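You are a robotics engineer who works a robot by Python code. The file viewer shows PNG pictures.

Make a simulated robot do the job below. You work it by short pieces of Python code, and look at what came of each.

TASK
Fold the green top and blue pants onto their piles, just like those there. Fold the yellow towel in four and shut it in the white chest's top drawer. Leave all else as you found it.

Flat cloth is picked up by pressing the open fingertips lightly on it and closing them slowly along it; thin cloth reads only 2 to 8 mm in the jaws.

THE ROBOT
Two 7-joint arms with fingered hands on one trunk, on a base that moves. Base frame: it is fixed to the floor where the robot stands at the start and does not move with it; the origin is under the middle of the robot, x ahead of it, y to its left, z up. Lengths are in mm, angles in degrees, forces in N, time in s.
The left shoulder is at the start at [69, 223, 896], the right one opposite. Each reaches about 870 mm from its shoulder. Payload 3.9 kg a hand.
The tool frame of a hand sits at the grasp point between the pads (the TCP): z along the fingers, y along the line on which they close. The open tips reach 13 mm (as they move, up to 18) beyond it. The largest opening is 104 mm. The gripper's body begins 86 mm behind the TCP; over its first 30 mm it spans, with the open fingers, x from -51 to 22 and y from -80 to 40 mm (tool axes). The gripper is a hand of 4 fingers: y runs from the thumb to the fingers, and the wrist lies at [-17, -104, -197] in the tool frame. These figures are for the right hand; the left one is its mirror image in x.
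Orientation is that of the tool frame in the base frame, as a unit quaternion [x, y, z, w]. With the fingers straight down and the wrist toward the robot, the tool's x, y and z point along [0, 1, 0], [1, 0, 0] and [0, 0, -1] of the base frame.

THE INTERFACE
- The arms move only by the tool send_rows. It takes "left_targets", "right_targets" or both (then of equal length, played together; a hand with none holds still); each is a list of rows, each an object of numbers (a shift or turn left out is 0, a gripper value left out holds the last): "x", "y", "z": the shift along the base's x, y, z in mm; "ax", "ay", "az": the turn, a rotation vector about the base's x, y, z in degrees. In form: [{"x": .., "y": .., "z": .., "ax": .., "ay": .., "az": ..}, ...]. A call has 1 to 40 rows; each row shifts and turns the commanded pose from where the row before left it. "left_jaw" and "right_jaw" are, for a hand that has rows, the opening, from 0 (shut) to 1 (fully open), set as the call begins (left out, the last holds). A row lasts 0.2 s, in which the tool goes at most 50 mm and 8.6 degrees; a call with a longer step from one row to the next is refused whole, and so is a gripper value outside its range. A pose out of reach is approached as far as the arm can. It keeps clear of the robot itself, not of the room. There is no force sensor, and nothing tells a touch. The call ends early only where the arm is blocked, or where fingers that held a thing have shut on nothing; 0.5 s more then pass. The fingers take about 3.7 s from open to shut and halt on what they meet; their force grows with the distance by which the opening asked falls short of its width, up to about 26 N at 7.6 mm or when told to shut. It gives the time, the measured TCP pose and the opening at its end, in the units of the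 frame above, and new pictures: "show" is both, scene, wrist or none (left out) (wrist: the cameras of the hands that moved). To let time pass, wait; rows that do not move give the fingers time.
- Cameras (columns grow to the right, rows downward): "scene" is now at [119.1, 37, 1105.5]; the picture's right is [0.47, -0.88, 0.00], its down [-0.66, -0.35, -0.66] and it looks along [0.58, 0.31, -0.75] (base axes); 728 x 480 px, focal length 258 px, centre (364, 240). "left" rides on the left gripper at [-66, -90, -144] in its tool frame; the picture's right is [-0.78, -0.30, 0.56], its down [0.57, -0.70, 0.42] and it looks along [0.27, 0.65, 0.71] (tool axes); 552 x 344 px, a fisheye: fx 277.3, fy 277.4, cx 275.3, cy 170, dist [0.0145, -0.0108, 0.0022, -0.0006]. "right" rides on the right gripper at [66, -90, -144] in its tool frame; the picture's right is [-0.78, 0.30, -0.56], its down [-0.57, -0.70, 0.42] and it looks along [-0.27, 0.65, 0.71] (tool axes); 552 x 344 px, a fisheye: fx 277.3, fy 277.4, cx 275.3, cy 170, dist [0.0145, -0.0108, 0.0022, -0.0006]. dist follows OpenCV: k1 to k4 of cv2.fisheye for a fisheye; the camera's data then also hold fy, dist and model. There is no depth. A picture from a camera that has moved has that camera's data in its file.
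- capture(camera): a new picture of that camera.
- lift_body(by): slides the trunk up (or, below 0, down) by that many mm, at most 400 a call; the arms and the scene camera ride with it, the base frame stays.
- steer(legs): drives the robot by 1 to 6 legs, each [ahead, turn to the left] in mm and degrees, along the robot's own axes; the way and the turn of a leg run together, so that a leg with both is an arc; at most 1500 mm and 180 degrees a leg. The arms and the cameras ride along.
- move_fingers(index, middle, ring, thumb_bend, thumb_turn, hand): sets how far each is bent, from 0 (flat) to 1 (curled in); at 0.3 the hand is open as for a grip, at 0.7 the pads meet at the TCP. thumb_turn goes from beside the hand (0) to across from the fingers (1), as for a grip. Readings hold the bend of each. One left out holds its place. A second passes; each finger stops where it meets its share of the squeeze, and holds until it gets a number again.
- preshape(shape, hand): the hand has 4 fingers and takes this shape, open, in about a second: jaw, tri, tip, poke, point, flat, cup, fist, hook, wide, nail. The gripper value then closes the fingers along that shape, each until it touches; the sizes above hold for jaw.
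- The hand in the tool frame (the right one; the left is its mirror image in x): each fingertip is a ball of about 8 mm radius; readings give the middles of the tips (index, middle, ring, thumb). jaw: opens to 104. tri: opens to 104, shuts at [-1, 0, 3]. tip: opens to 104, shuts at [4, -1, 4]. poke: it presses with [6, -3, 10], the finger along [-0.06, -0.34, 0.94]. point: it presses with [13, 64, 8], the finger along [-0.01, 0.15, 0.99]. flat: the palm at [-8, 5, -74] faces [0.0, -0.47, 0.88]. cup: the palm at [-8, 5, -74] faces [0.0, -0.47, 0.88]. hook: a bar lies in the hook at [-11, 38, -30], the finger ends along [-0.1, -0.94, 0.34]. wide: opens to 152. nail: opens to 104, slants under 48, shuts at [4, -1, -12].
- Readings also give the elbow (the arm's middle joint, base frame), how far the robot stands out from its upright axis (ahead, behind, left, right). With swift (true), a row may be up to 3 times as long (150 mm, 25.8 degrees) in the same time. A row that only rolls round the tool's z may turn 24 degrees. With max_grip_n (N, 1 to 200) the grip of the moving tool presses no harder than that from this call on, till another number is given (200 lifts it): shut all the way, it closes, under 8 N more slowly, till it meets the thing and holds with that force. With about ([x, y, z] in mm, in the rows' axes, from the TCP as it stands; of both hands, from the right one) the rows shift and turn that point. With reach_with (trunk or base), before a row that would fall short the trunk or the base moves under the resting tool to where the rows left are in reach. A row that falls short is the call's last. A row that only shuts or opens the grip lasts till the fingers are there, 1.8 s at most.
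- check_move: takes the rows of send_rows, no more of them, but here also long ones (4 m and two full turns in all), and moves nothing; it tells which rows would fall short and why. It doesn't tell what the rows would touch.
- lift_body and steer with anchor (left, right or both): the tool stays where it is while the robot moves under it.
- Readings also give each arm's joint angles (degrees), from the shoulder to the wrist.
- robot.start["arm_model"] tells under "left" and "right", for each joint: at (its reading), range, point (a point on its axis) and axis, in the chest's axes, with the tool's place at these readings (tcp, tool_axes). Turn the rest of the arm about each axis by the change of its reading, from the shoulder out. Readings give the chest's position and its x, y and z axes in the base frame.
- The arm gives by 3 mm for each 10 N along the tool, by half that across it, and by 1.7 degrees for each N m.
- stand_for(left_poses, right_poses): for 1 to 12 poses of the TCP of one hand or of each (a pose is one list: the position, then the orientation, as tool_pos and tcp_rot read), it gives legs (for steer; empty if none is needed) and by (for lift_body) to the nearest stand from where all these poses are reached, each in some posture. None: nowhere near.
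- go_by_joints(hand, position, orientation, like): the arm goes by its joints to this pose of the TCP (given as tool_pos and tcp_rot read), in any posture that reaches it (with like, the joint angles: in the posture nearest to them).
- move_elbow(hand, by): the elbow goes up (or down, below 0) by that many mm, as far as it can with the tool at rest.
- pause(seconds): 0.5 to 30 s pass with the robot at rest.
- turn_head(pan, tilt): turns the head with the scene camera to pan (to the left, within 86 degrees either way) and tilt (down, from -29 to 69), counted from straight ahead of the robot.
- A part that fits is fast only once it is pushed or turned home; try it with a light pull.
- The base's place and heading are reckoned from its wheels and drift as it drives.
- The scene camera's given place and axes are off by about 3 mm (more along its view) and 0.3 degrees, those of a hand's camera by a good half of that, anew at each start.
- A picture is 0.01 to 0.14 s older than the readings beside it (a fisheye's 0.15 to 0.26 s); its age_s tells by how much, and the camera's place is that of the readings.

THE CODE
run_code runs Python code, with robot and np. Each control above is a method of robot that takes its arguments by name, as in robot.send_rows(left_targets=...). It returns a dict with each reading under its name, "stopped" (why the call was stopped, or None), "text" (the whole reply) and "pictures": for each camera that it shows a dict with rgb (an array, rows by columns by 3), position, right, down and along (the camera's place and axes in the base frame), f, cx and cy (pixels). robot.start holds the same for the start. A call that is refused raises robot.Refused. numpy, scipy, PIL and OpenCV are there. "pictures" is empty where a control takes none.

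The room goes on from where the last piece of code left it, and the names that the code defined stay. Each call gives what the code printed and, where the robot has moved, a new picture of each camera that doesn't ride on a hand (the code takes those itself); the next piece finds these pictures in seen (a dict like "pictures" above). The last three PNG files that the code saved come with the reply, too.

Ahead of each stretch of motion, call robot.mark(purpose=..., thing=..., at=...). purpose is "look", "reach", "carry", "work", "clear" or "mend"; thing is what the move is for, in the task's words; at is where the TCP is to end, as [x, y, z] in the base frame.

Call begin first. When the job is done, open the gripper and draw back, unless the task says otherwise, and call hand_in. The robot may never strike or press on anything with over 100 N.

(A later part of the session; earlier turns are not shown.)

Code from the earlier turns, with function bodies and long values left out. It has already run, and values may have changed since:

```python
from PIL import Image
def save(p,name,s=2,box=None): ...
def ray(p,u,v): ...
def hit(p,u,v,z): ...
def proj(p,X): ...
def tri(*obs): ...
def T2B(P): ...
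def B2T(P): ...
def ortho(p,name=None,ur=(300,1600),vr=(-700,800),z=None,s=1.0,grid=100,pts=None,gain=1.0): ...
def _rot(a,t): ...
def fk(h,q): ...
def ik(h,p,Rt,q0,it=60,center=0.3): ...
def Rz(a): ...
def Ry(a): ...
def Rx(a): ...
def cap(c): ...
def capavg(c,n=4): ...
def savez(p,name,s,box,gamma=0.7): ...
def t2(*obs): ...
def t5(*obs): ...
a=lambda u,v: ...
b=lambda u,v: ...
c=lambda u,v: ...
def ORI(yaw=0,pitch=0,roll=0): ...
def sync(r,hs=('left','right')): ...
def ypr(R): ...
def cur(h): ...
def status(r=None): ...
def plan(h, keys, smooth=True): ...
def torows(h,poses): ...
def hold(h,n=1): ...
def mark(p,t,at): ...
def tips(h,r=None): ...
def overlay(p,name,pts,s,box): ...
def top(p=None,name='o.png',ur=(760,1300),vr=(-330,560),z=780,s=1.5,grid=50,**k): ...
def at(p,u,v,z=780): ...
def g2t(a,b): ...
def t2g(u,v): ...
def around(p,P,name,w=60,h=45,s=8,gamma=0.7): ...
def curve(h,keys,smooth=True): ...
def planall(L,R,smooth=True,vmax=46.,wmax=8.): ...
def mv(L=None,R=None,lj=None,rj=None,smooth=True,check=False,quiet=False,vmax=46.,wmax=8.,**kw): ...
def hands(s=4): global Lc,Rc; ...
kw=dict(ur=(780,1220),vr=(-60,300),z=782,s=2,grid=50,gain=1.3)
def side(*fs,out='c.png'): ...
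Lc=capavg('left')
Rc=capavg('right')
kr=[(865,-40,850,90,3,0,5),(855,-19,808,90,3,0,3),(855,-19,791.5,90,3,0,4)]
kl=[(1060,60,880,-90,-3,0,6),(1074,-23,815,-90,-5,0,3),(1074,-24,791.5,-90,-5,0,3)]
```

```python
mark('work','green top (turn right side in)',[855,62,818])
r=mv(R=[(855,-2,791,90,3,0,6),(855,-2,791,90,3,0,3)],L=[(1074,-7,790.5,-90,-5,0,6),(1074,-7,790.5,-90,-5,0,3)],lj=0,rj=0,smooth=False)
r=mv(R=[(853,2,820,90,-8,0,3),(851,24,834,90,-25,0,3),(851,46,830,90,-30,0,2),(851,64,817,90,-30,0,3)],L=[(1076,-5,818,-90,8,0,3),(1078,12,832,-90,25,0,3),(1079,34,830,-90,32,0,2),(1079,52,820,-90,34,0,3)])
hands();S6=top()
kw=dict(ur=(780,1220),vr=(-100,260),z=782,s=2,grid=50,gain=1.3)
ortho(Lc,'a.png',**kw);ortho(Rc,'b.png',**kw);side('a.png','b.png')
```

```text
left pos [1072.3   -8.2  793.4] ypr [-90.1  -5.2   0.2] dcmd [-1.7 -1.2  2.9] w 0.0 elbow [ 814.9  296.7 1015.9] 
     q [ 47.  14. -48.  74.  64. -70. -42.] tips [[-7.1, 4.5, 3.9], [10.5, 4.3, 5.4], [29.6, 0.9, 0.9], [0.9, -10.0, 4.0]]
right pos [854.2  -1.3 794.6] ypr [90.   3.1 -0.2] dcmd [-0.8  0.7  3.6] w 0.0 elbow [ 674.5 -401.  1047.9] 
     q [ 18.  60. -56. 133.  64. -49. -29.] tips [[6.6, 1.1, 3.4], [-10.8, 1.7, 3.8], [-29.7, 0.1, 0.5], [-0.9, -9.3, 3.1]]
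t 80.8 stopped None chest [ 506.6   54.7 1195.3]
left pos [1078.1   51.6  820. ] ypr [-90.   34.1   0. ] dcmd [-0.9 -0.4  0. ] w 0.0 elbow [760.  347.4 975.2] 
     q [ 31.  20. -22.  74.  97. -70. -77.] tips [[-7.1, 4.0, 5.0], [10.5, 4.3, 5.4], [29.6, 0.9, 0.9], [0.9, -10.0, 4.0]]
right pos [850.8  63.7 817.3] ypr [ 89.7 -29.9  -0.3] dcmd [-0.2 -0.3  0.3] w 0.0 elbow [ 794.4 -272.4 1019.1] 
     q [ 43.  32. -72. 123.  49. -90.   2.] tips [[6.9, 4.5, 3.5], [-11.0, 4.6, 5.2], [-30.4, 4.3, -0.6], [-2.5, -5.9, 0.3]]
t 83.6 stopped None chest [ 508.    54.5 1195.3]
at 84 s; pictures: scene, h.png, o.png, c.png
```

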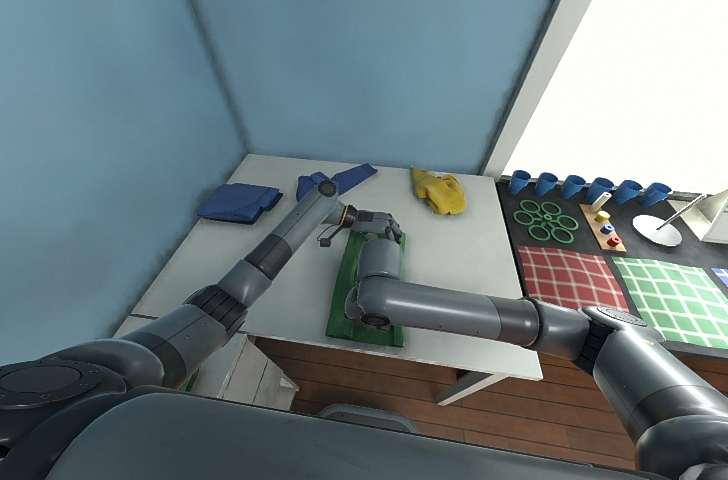

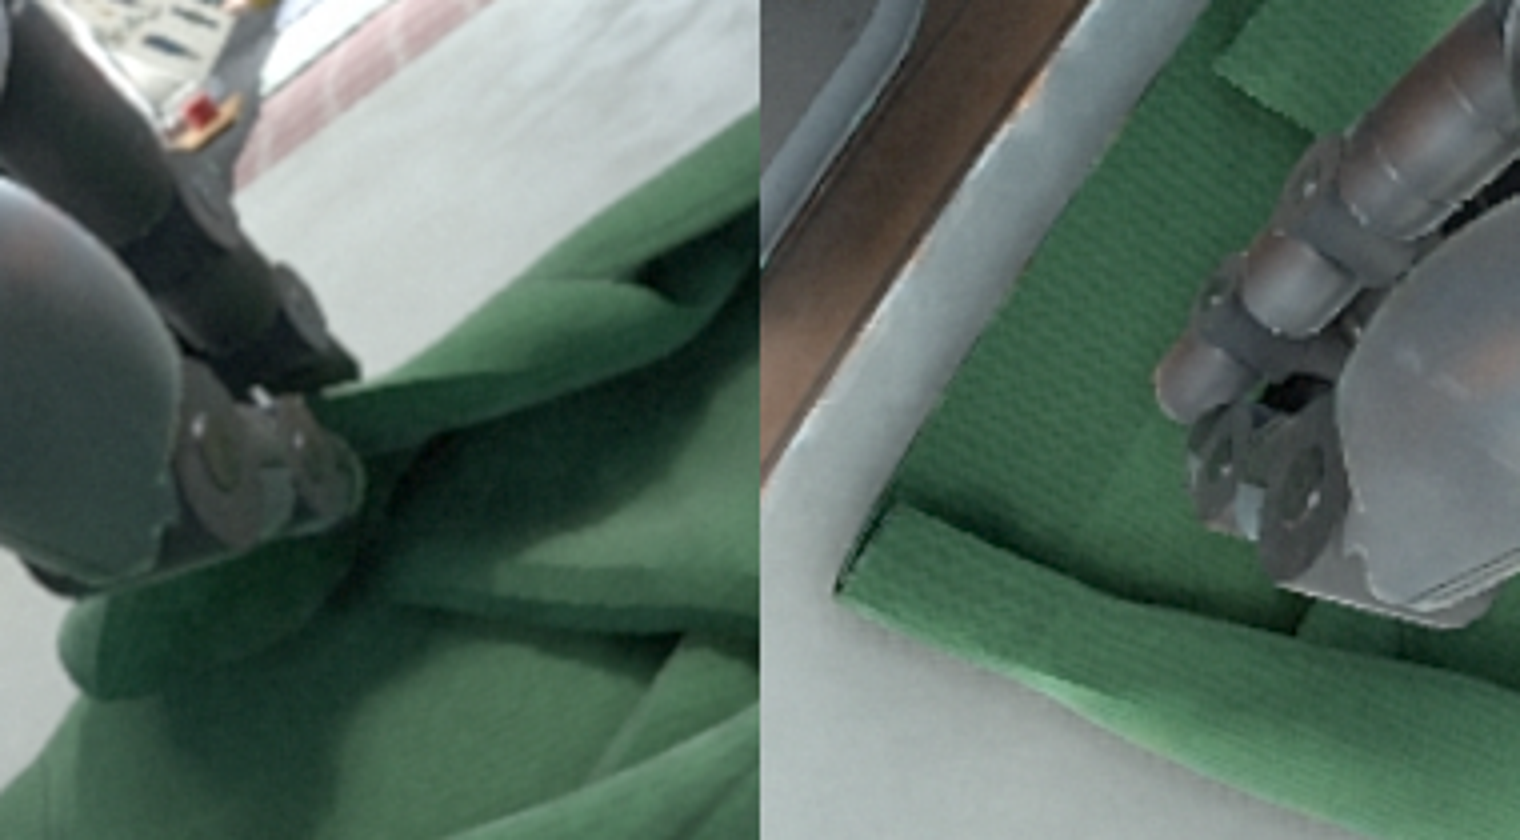

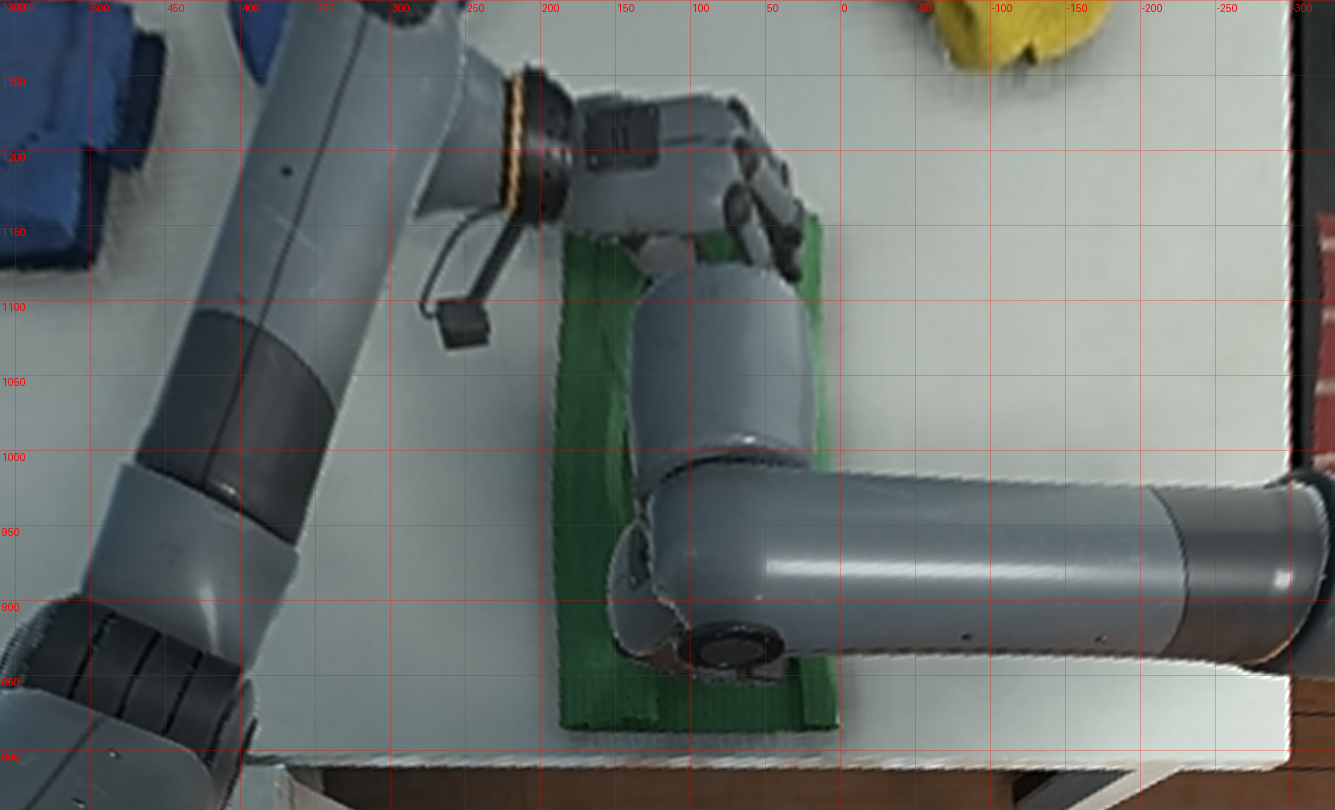

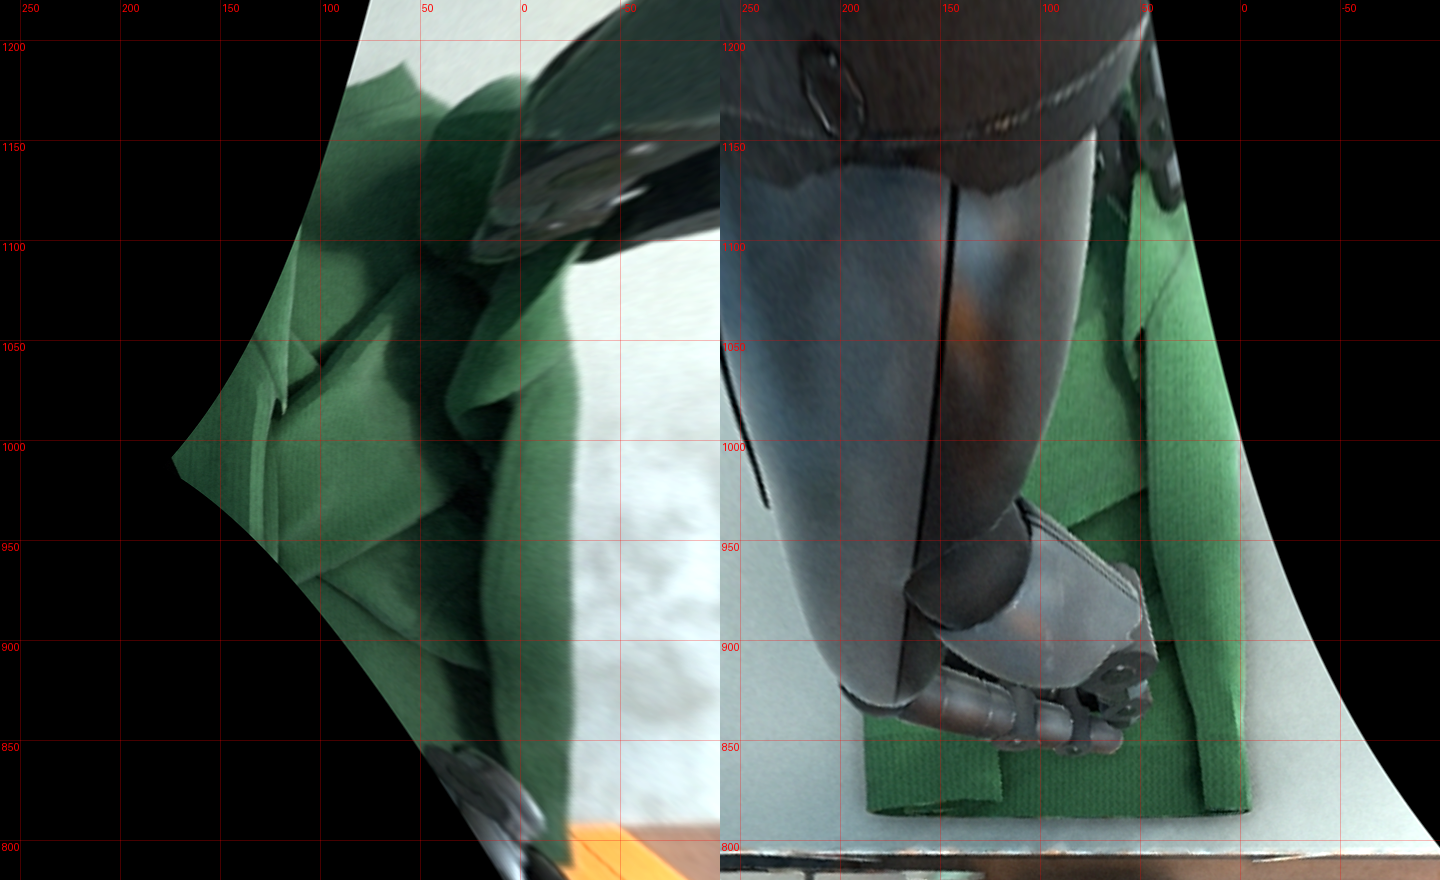

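```python
mark('mend','green top (right flap near the hem)',[840,40,800])
r=mv(R=[(848,30,828,90,-15,0,2),(842,-8,820,90,0,0,3),(840,-4,801,90,0,0,2),(840,16,800,90,0,0,2),(840,40,801,90,0,0,3),(842,44,830,90,0,0,2)],L=[(1079,54,812,-90,30,0,3)],quiet=True)
mark('clear','green top',[1078,85,862])
r=mv(L=[(1079,58,814,-90,24,0,3),(1079,70,824,-90,16,0,2),(1078,85,862,-90,8,0,2),(1060,310,900,-80,0,0,6)],R=[(860,0,870,90,0,0,4),(1000,-130,900,80,0,0,9)],lj=0.34,rj=0.34)
S6=top();Lc=capavg('left');Rc=capavg('right');save(Lc,'l.png');save(Rc,'r.png')
```

```text
left pos [1058.5  310.2  899.3] ypr [-80.1   0.3   0. ] dcmd [-1.5  0.2 -0.7] w 35.5 elbow [ 715.4  488.7 1046. ] 
     q [ 26.  52. -16.  99.  88. -84. -53.] tips [[-9.1, 25.4, 4.4], [11.0, 25.1, 3.5], [32.2, 25.1, 0.0], [-0.6, -26.3, 3.4]]
right pos [ 999.7 -129.5  899.8] ypr [80.   0.2  0.1] dcmd [-0.3  0.5 -0.2] w 33.8 elbow [ 699.  -423.6 1117.2] 
     q [ 28.  70. -34. 118.  96. -62. -39.] tips [[8.4, 25.1, 3.7], [-11.0, 26.4, 4.0], [-32.3, 26.6, 1.0], [-0.1, -27.0, 2.7]]
t 90.7 stopped None chest [ 508.1   54.8 1195.7]
at 91 s; pictures: scene, o.png, l.png, r.png
```

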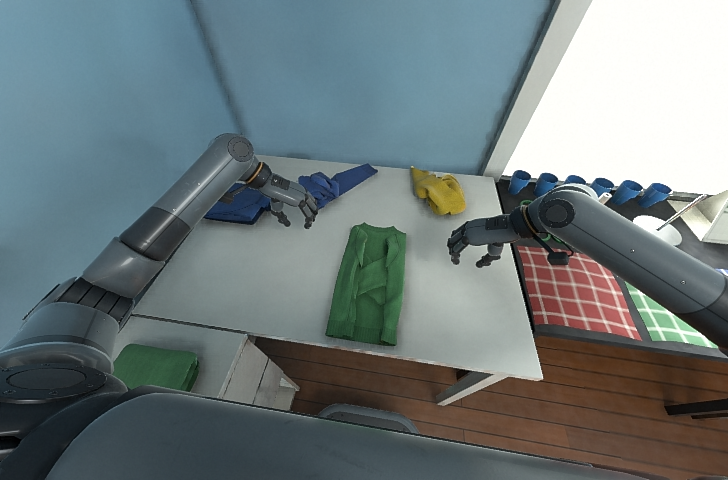

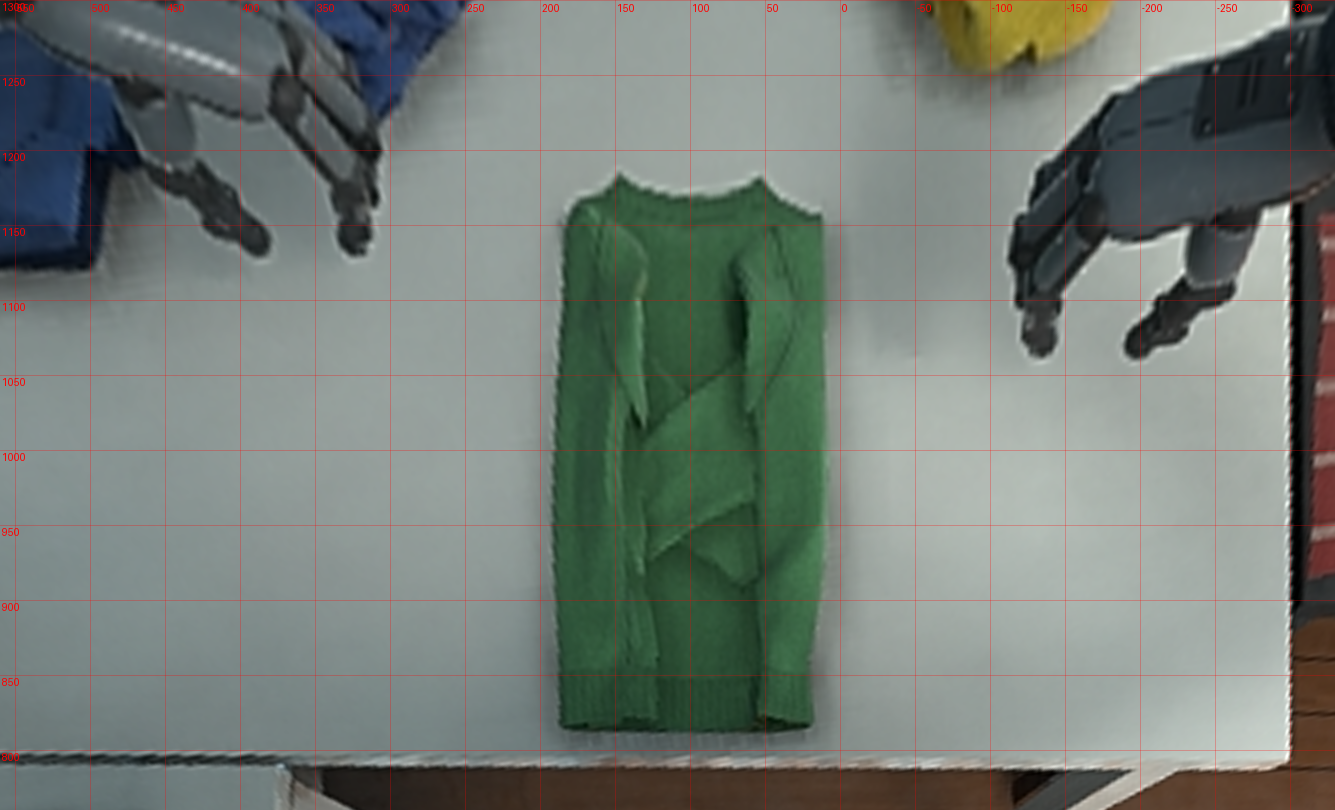

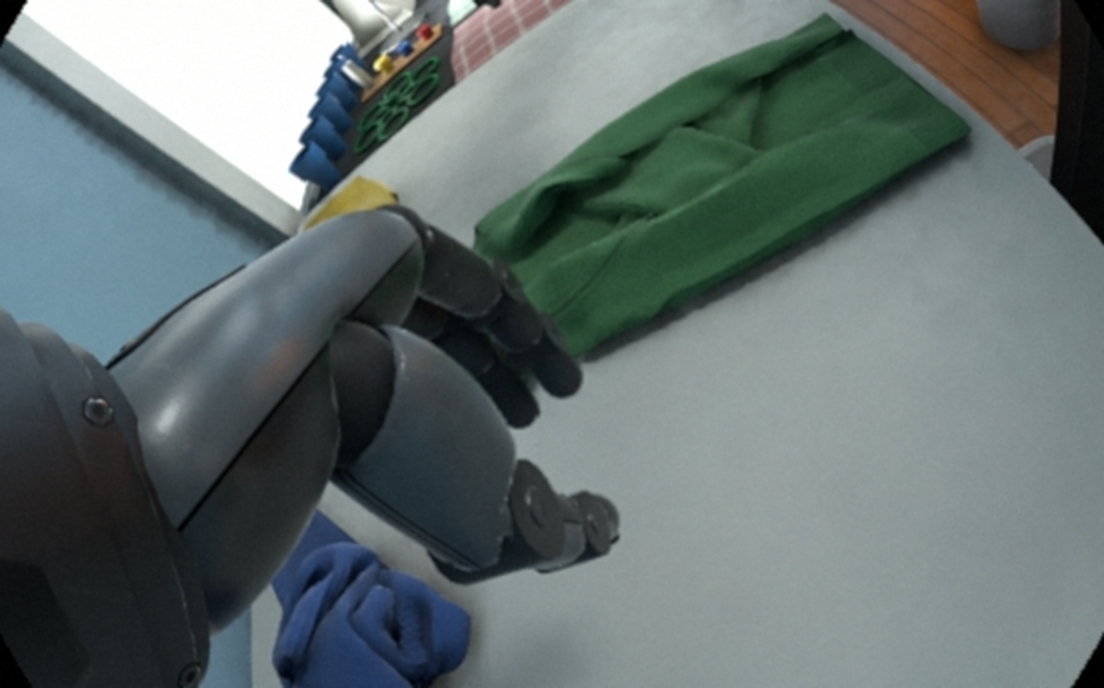

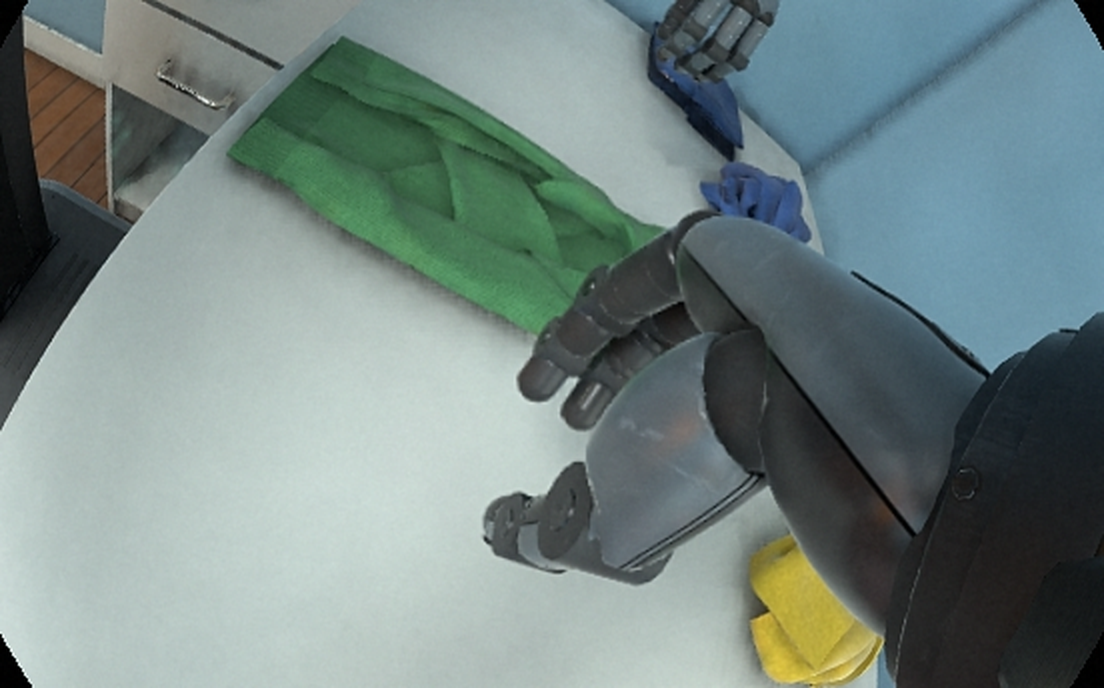

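```python
mark('reach','green top (shoulders)',[1155,153,791])
kl=[(1140,180,860,-30,-3,0,7),(1155,154,815,-20,-3,0,3),(1155,154,790.5,-20,-3,0,3)]
kr=[(1135,15,860,30,-3,0,7),(1152,43,815,20,-3,0,3),(1152,43,792,20,-3,0,3)]
mv(L=kl,R=kr,check=True)
r=mv(L=kl,R=kr,lj=0.48,rj=0.48)
hands();print(B2T(tips('left')),B2T(tips('right')))
```

```text
rows 14 | every row is in reach
left fingertips at the last pose, as now bent (base frame): [[1146.0, -294.0, 785.0], [1160.0, -279.0, 785.0], [1173.0, -263.0, 789.0], [1112.0, -253.0, 789.0]]
right fingertips at the last pose, as now bent (base frame): [[1115.0, -364.0, 787.0], [1116.0, -384.0, 787.0], [1116.0, -405.0, 791.0], [1064.0, -372.0, 791.0]]
left pos [1154.8  152.5  794.2] ypr [-20.3  -2.6   0.1] dcmd [-0.2 -1.5  3.7] w 47.7 elbow [763.1 364.8 983.9] 
     q [ 33.  25. -40.  84.  26. -61.  24.] tips [[-9.9, 31.4, 3.4], [10.7, 33.3, 4.1], [32.2, 32.0, 0.1], [-0.4, -33.0, 3.5]]
right pos [1151.9   43.   794.7] ypr [20.3 -2.6 -0.2] dcmd [-0.1 -0.   2.7] w 47.0 elbow [ 808.2 -238.2 1019. ] 
     q [ 44.  25. -58.  80.  29. -58.  42.] tips [[10.0, 32.1, 4.1], [-11.2, 32.7, 4.0], [-32.2, 33.3, 0.2], [-0.2, -35.1, 2.8]]
t 93.9 stopped None chest [ 506.6   54.6 1195.9]
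[[1180.6  132.3  789.4]
 [1189.5  151.   788.6]
 [1195.9  171.5  792.7]
 [1123.6  163.6  792.2]] [[1178.3   63.4  789.1]
 [1186.3   43.7  789.3]
 [1194.3   24.3  793.1]
 [1119.    30.5  793.5]]
at 94 s; pictures: scene, h.png
```

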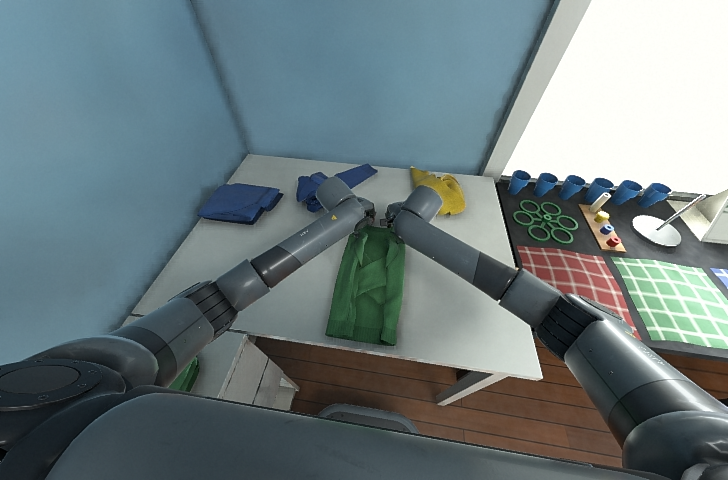

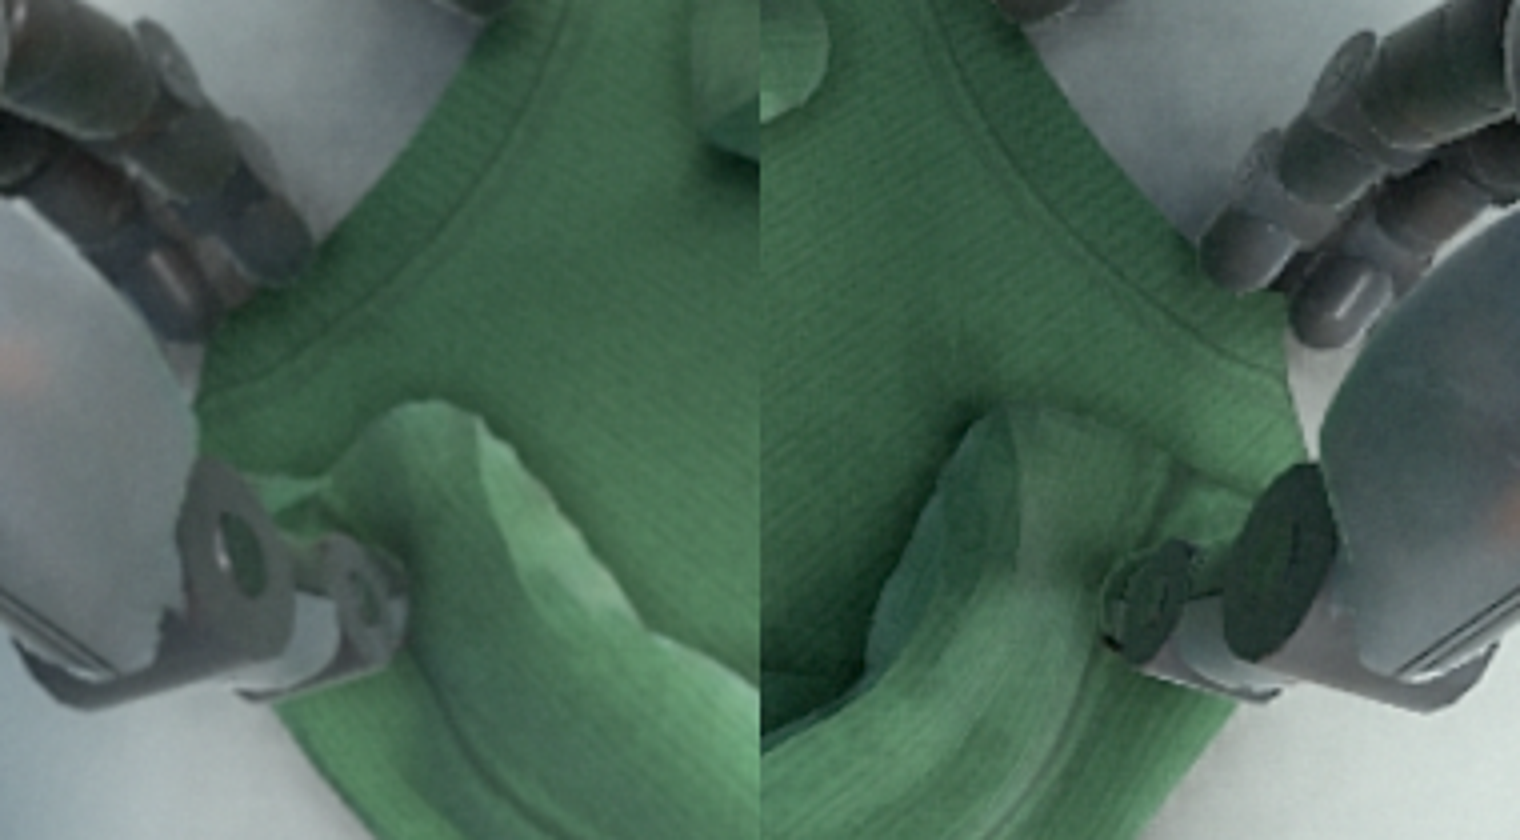

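```python
mark('work','green top (fold in half)',[1075,162,885])
r=mv(L=[(1133,162,791,-20,-3,0,8),(1133,162,791,-20,-3,0,3)],R=[(1130,35,792,20,-3,0,8),(1130,35,792,20,-3,0,3)],lj=0,rj=0,smooth=False)
hands()
import shutil;shutil.move('h.png','h0.png')
r=mv(L=[(1120,162,828,-20,3,0,4),(1075,162,885,-20,12,0,4)],R=[(1117,35,828,20,3,0,4),(1072,35,885,20,12,0,4)])
hands();save(Lc,'l.png')
```

```text
left pos [1132.6  158.9  795. ] ypr [-20.4  -2.7  -0.1] dcmd [-0.4 -3.1  4. ] w 0.0 elbow [744.9 378.1 977. ] 
     q [ 29.  27. -39.  90.  26. -63.  24.] tips [[-6.6, 4.9, 5.1], [11.2, 6.8, 5.4], [28.7, 1.2, 0.4], [-0.1, -12.3, 3.6]]
right pos [1129.1   37.2  795.9] ypr [20.4 -2.7  0.1] dcmd [-0.9  2.2  3.9] w 0.0 elbow [ 798.2 -256.9 1015.9] 
     q [ 42.  29. -59.  87.  27. -60.  44.] tips [[6.4, 7.4, 4.7], [-11.2, 5.4, 5.0], [-30.2, 0.8, 1.9], [-0.9, -10.4, 4.3]]
t 96.7 stopped None chest [ 506.6   54.3 1195.7]
left pos [1074.7  160.5  884.9] ypr [-19.8  11.9  -0. ] dcmd [-0.3 -1.5 -0.1] w 0.0 elbow [674.4 422.8 962.2] 
     q [ 14.  34. -35. 118.  14. -63.  32.] tips [[-6.5, 6.0, 5.2], [10.6, 6.9, 5.0], [28.8, 0.2, 1.7], [0.7, -10.2, 2.6]]
right pos [1072.4   36.2  885.3] ypr [20.1 12.   0.1] dcmd [0.4 1.2 0.3] w 0.0 elbow [ 749.5 -314.2 1005. ] 
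     q [ 31.  39. -55. 115.   9. -64.  55.] tips [[6.4, 7.4, 4.7], [-11.0, 6.4, 5.0], [-30.2, 0.8, 1.9], [-3.2, -9.1, 3.0]]
t 99.2 stopped None chest [ 508.6   54.6 1195.4]
at 100 s; pictures: scene, h0.png, h.png, l.png
```

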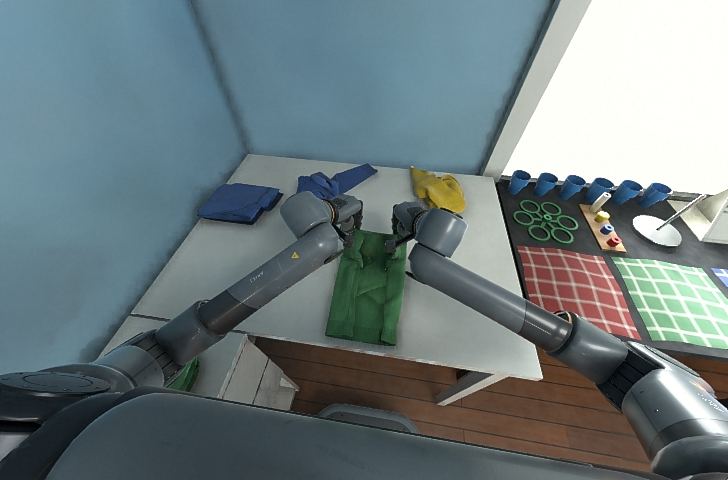

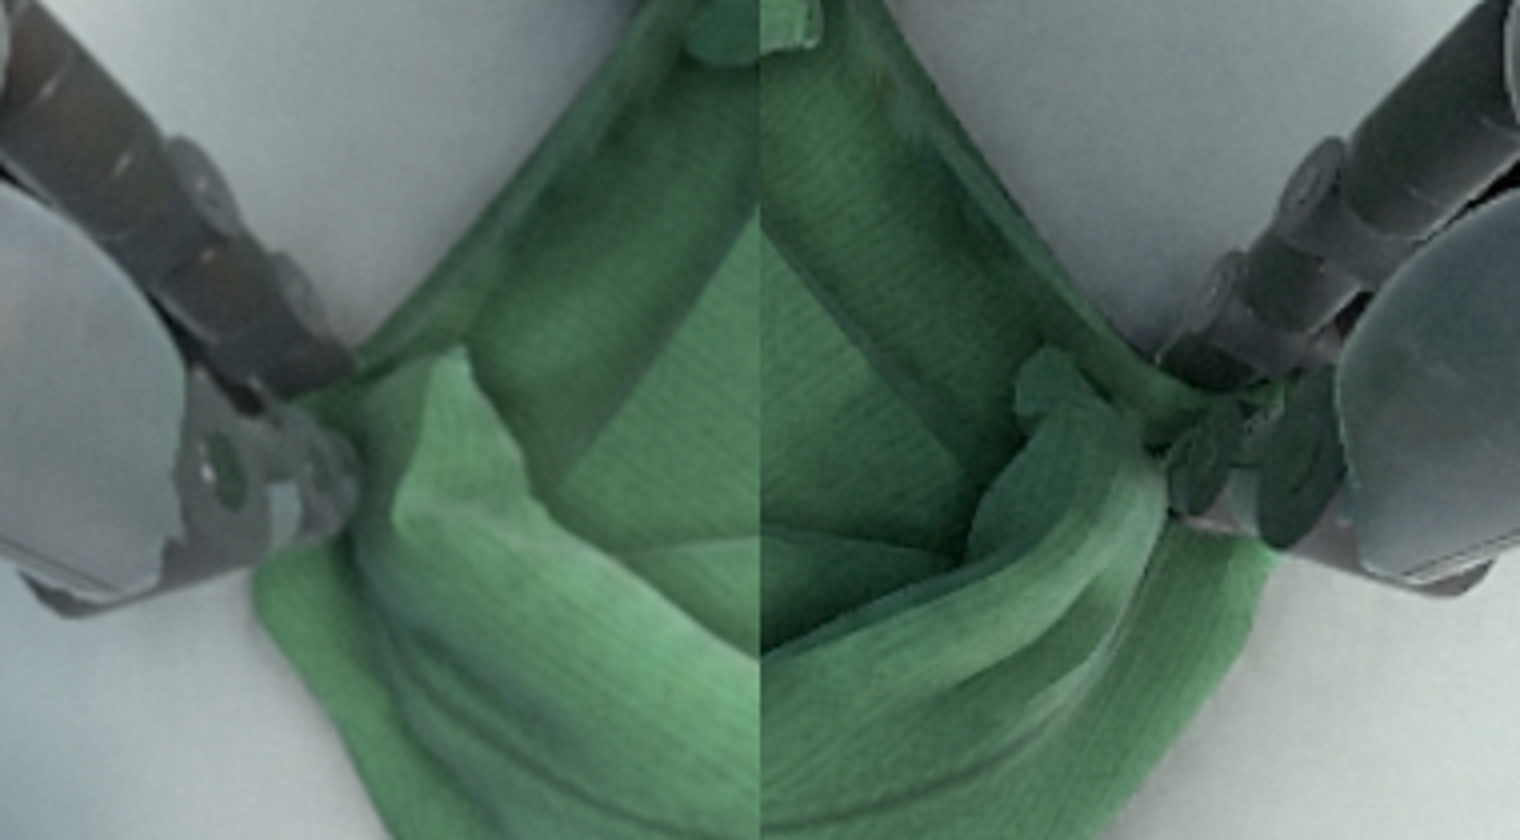

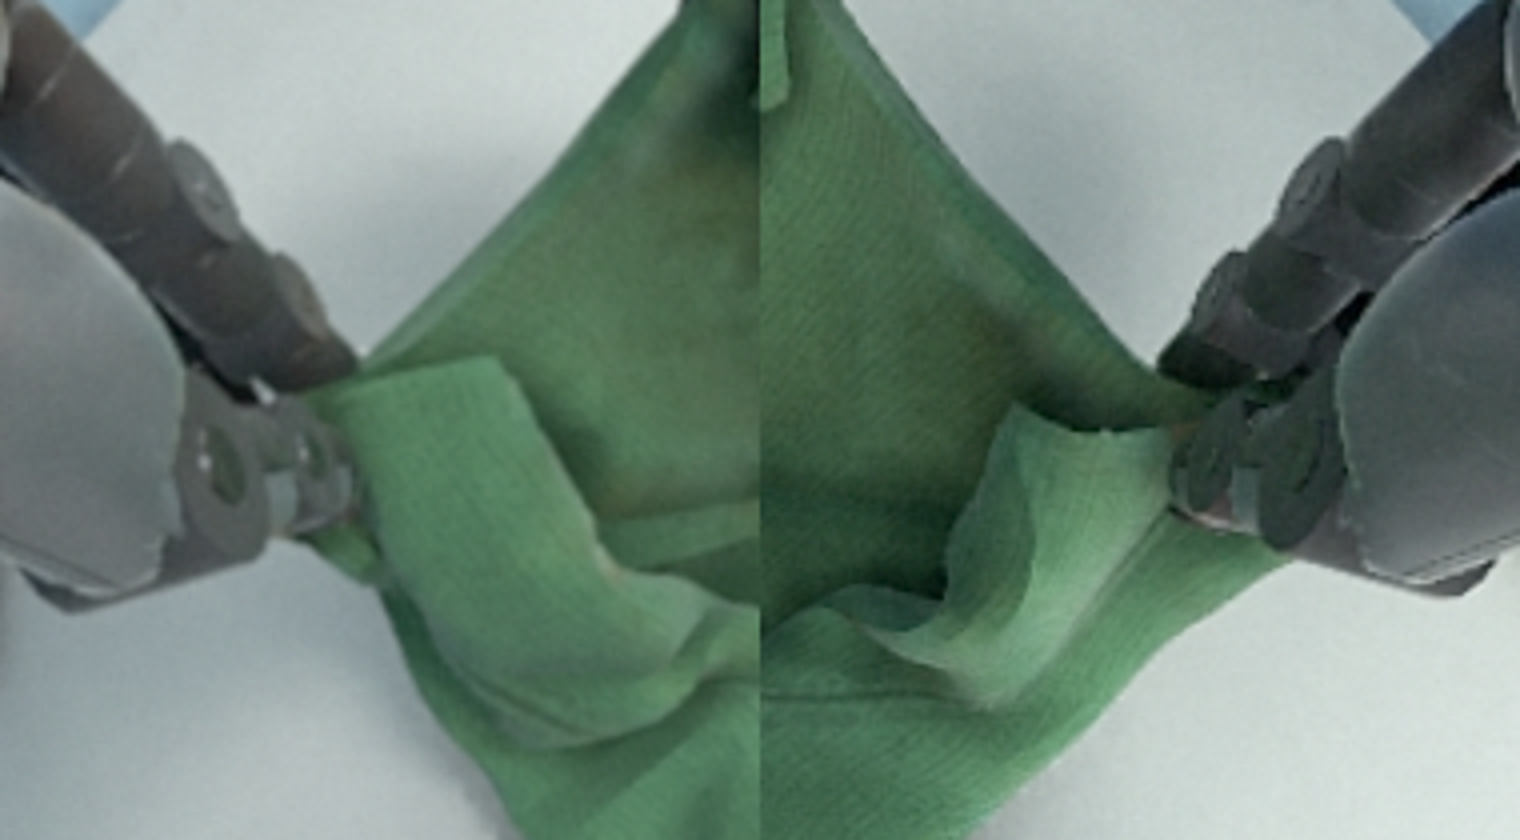

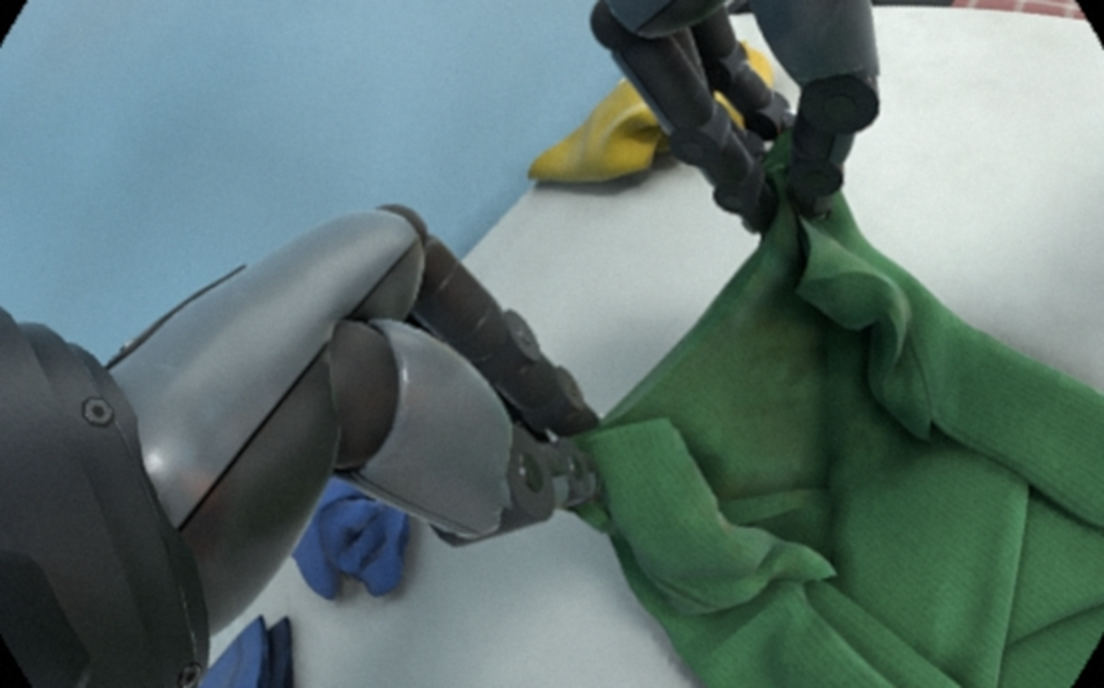

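```python
mark('work','green top (fold in half)',[852,164,822])
kl=[(995,163,915,-22,18,0,4),(915,164,895,-24,24,0,4),(870,165,850,-25,28,0,3),(853,165,822,-25,30,0,3)]
kr=[(992,37,915,22,18,0,4),(912,38,895,24,24,0,4),(867,39,850,25,28,0,3),(850,39,822,25,30,0,3)]
c=mv(L=kl,R=kr,check=True)
if 'every row is in reach' in c['text']:
    r=mv(L=kl,R=kr)
    hands();save(Lc,'l.png');S6=top()
```

```text
rows 14 | every row is in reach
left fingertips at the last pose, as now bent (base frame): [[855.0, -163.0, 821.0], [869.0, -151.0, 822.0], [876.0, -133.0, 822.0], [850.0, -147.0, 815.0]]
right fingertips at the last pose, as now bent (base frame): [[816.0, -261.0, 821.0], [816.0, -279.0, 821.0], [811.0, -297.0, 822.0], [801.0, -271.0, 815.0]]
left pos [852.2 163.  822.2] ypr [-25.3  29.7   0.2] dcmd [-0.8 -2.   0.2] w 0.0 elbow [ 377.2  390.1 1008. ] 
     q [-45.  31. -34. 133. -29. -14.  31.] tips [[-6.5, 6.0, 5.2], [10.6, 6.9, 5.0], [28.8, 0.2, 1.7], [0.7, -10.2, 2.6]]
right pos [849.6  39.5 822.3] ypr [24.9 30.1  0. ] dcmd [-0.4  0.5  0.3] w 0.0 elbow [ 552.8 -368.5  986. ] 
     q [ -8.  49. -68. 126. -61. -45.  85.] tips [[6.4, 7.4, 4.7], [-11.0, 6.4, 5.0], [-30.2, 0.8, 1.9], [-1.5, -8.5, 2.4]]
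t 102.8 stopped None chest [ 507.8   54.5 1195.4]
at 106 s; pictures: scene, h.png, l.png, o.png
```

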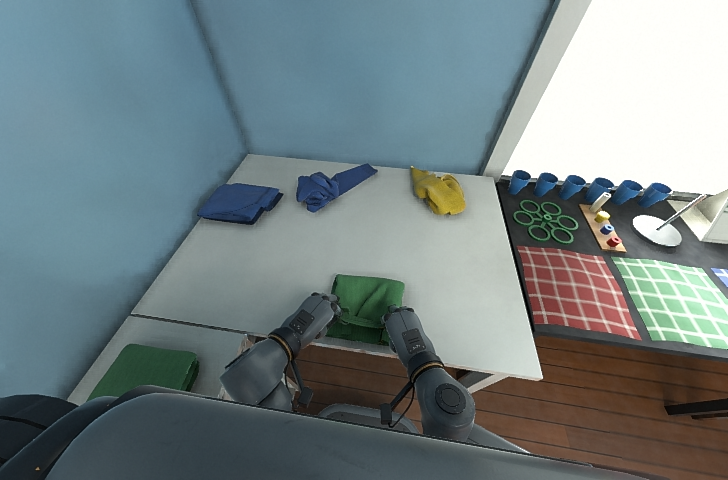

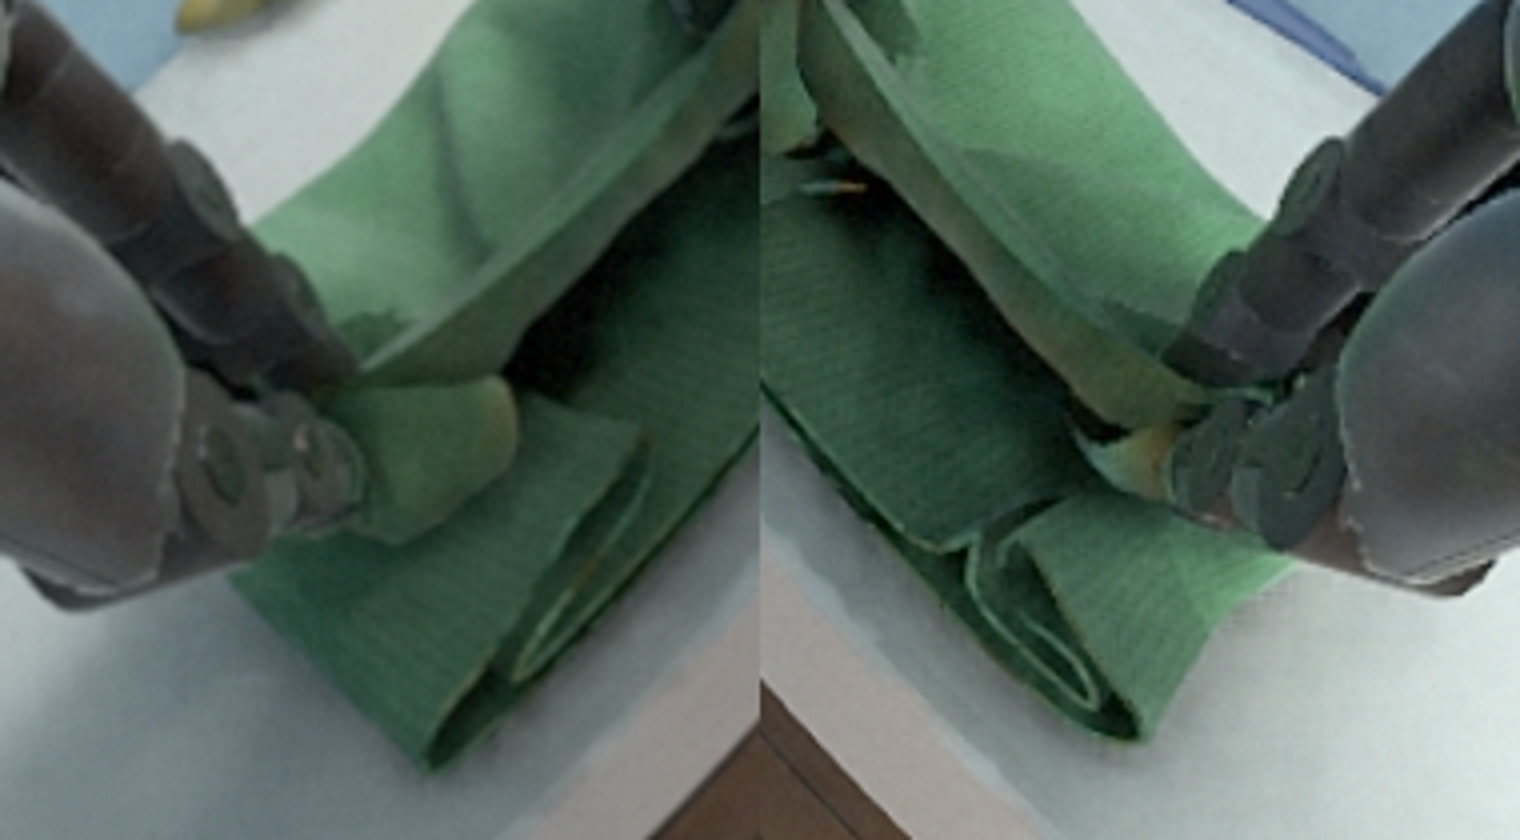

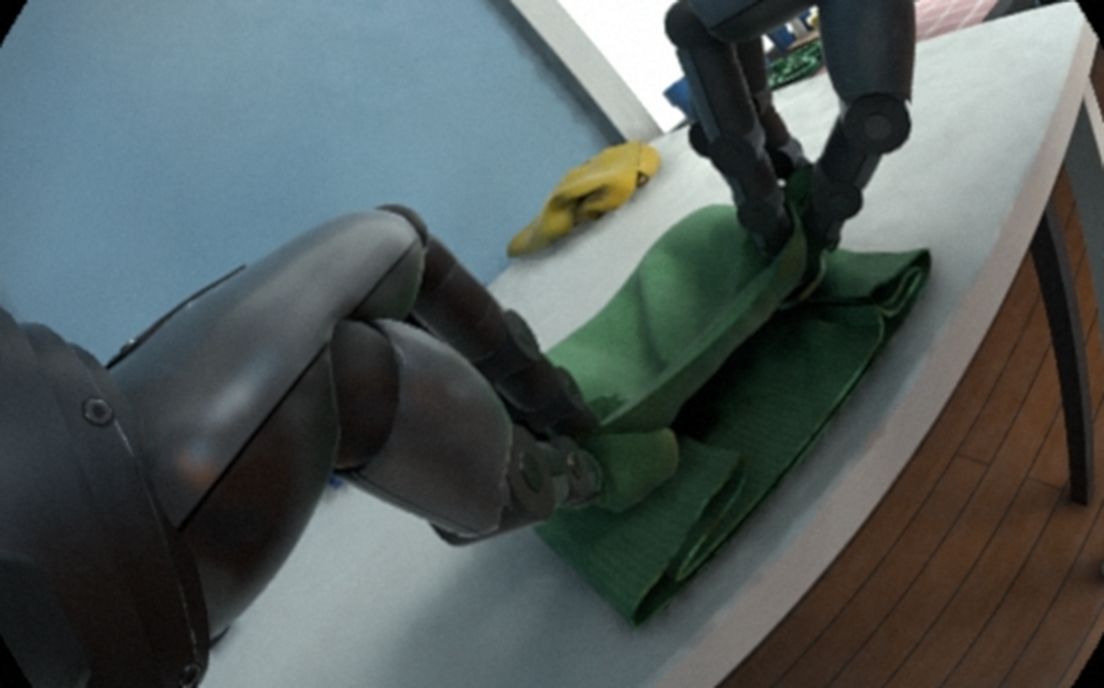

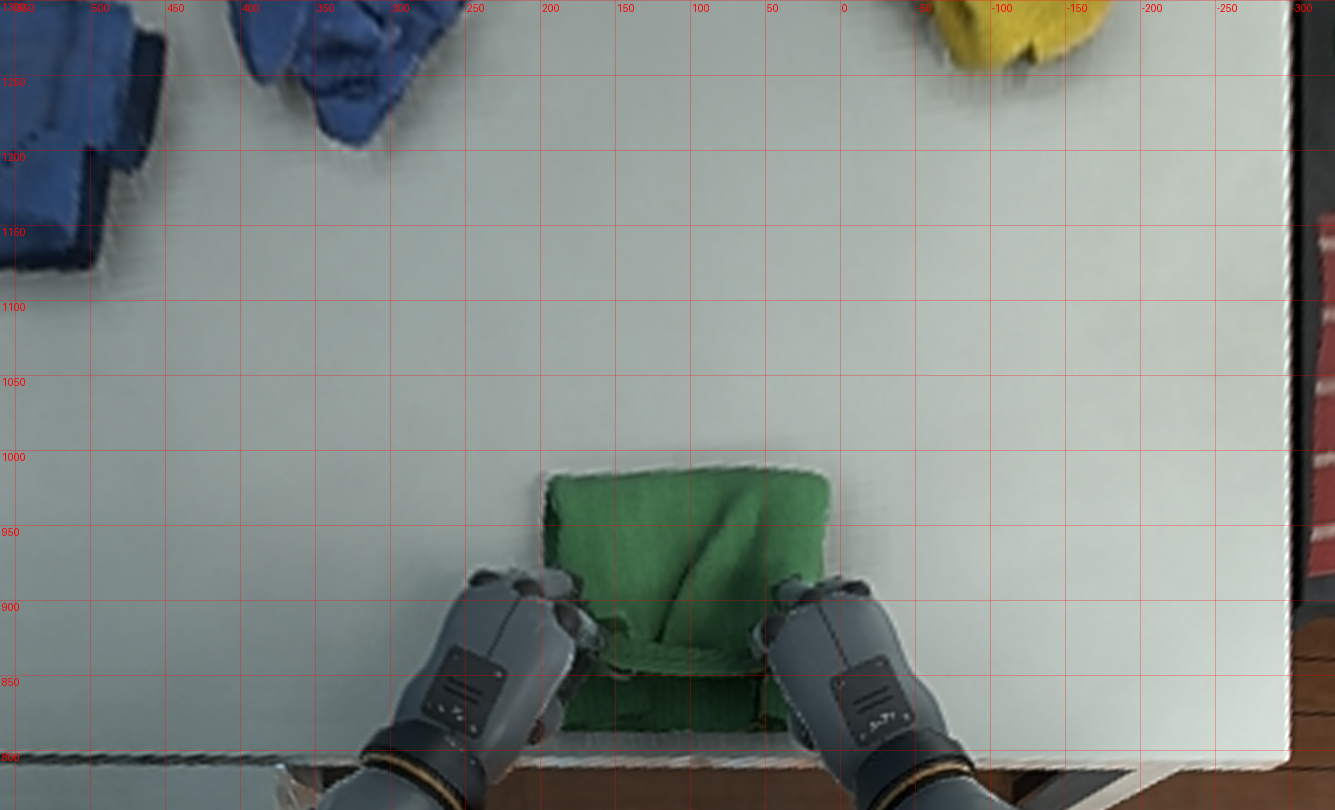

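```python
mark('work','green top (smooth the collar)',[800,168,820])
r=mv(L=[(848,166,826,-25,24,0,3),(835,167,824,-25,8,0,3),(800,168,820,-25,-4,0,4),(802,172,850,-25,-4,0,2)],R=[(845,38,826,25,24,0,3),(832,37,824,25,8,0,3),(798,36,820,25,-4,0,4),(800,32,850,25,-4,0,2)],lj=0.35,rj=0.35,quiet=True)
mark('reach','green top (folded end)',[960,240,890])
r=mv(L=[(860,215,890,-25,0,0,3),(960,260,890,-25,0,0,4)],R=[(860,-10,890,25,0,0,3),(960,-55,890,25,0,0,4)],lj=0.5,rj=0.5)
S6=capavg('scene');Lc=capavg('left');Rc=capavg('right');save(Lc,'l.png');save(Rc,'r.png');top(S6,ur=(760,1060),vr=(-80,280),z=800,s=3)
```

```text
left pos [830.  171.7 826.9] ypr [-25.1   3.4   0.1] dcmd [-130.   -88.3  -63.1] w 51.1 elbow [ 784.3  493.9 1241. ] 
     q [  86.   69. -147.  144.  -24.  -57.  121.] tips [[-10.3, 34.4, 3.9], [11.4, 33.8, 3.9], [32.5, 34.1, 0.1], [-0.2, -34.2, 3.8]]
right pos [831.5  21.5 840.8] ypr [25.   2.3 -0.1] dcmd [-128.5   76.5  -49.2] w 51.5 elbow [ 607.6 -358.   977.8] 
     q [  3.  46. -68. 142. -13. -75.  55.] tips [[10.5, 33.3, 4.5], [-11.4, 34.8, 3.9], [-31.7, 32.8, 0.2], [0.6, -35.2, 1.8]]
t 112.6 stopped None chest [ 508.2   54.6 1196.6]
at 113 s; pictures: scene, l.png, r.png, o.png
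```

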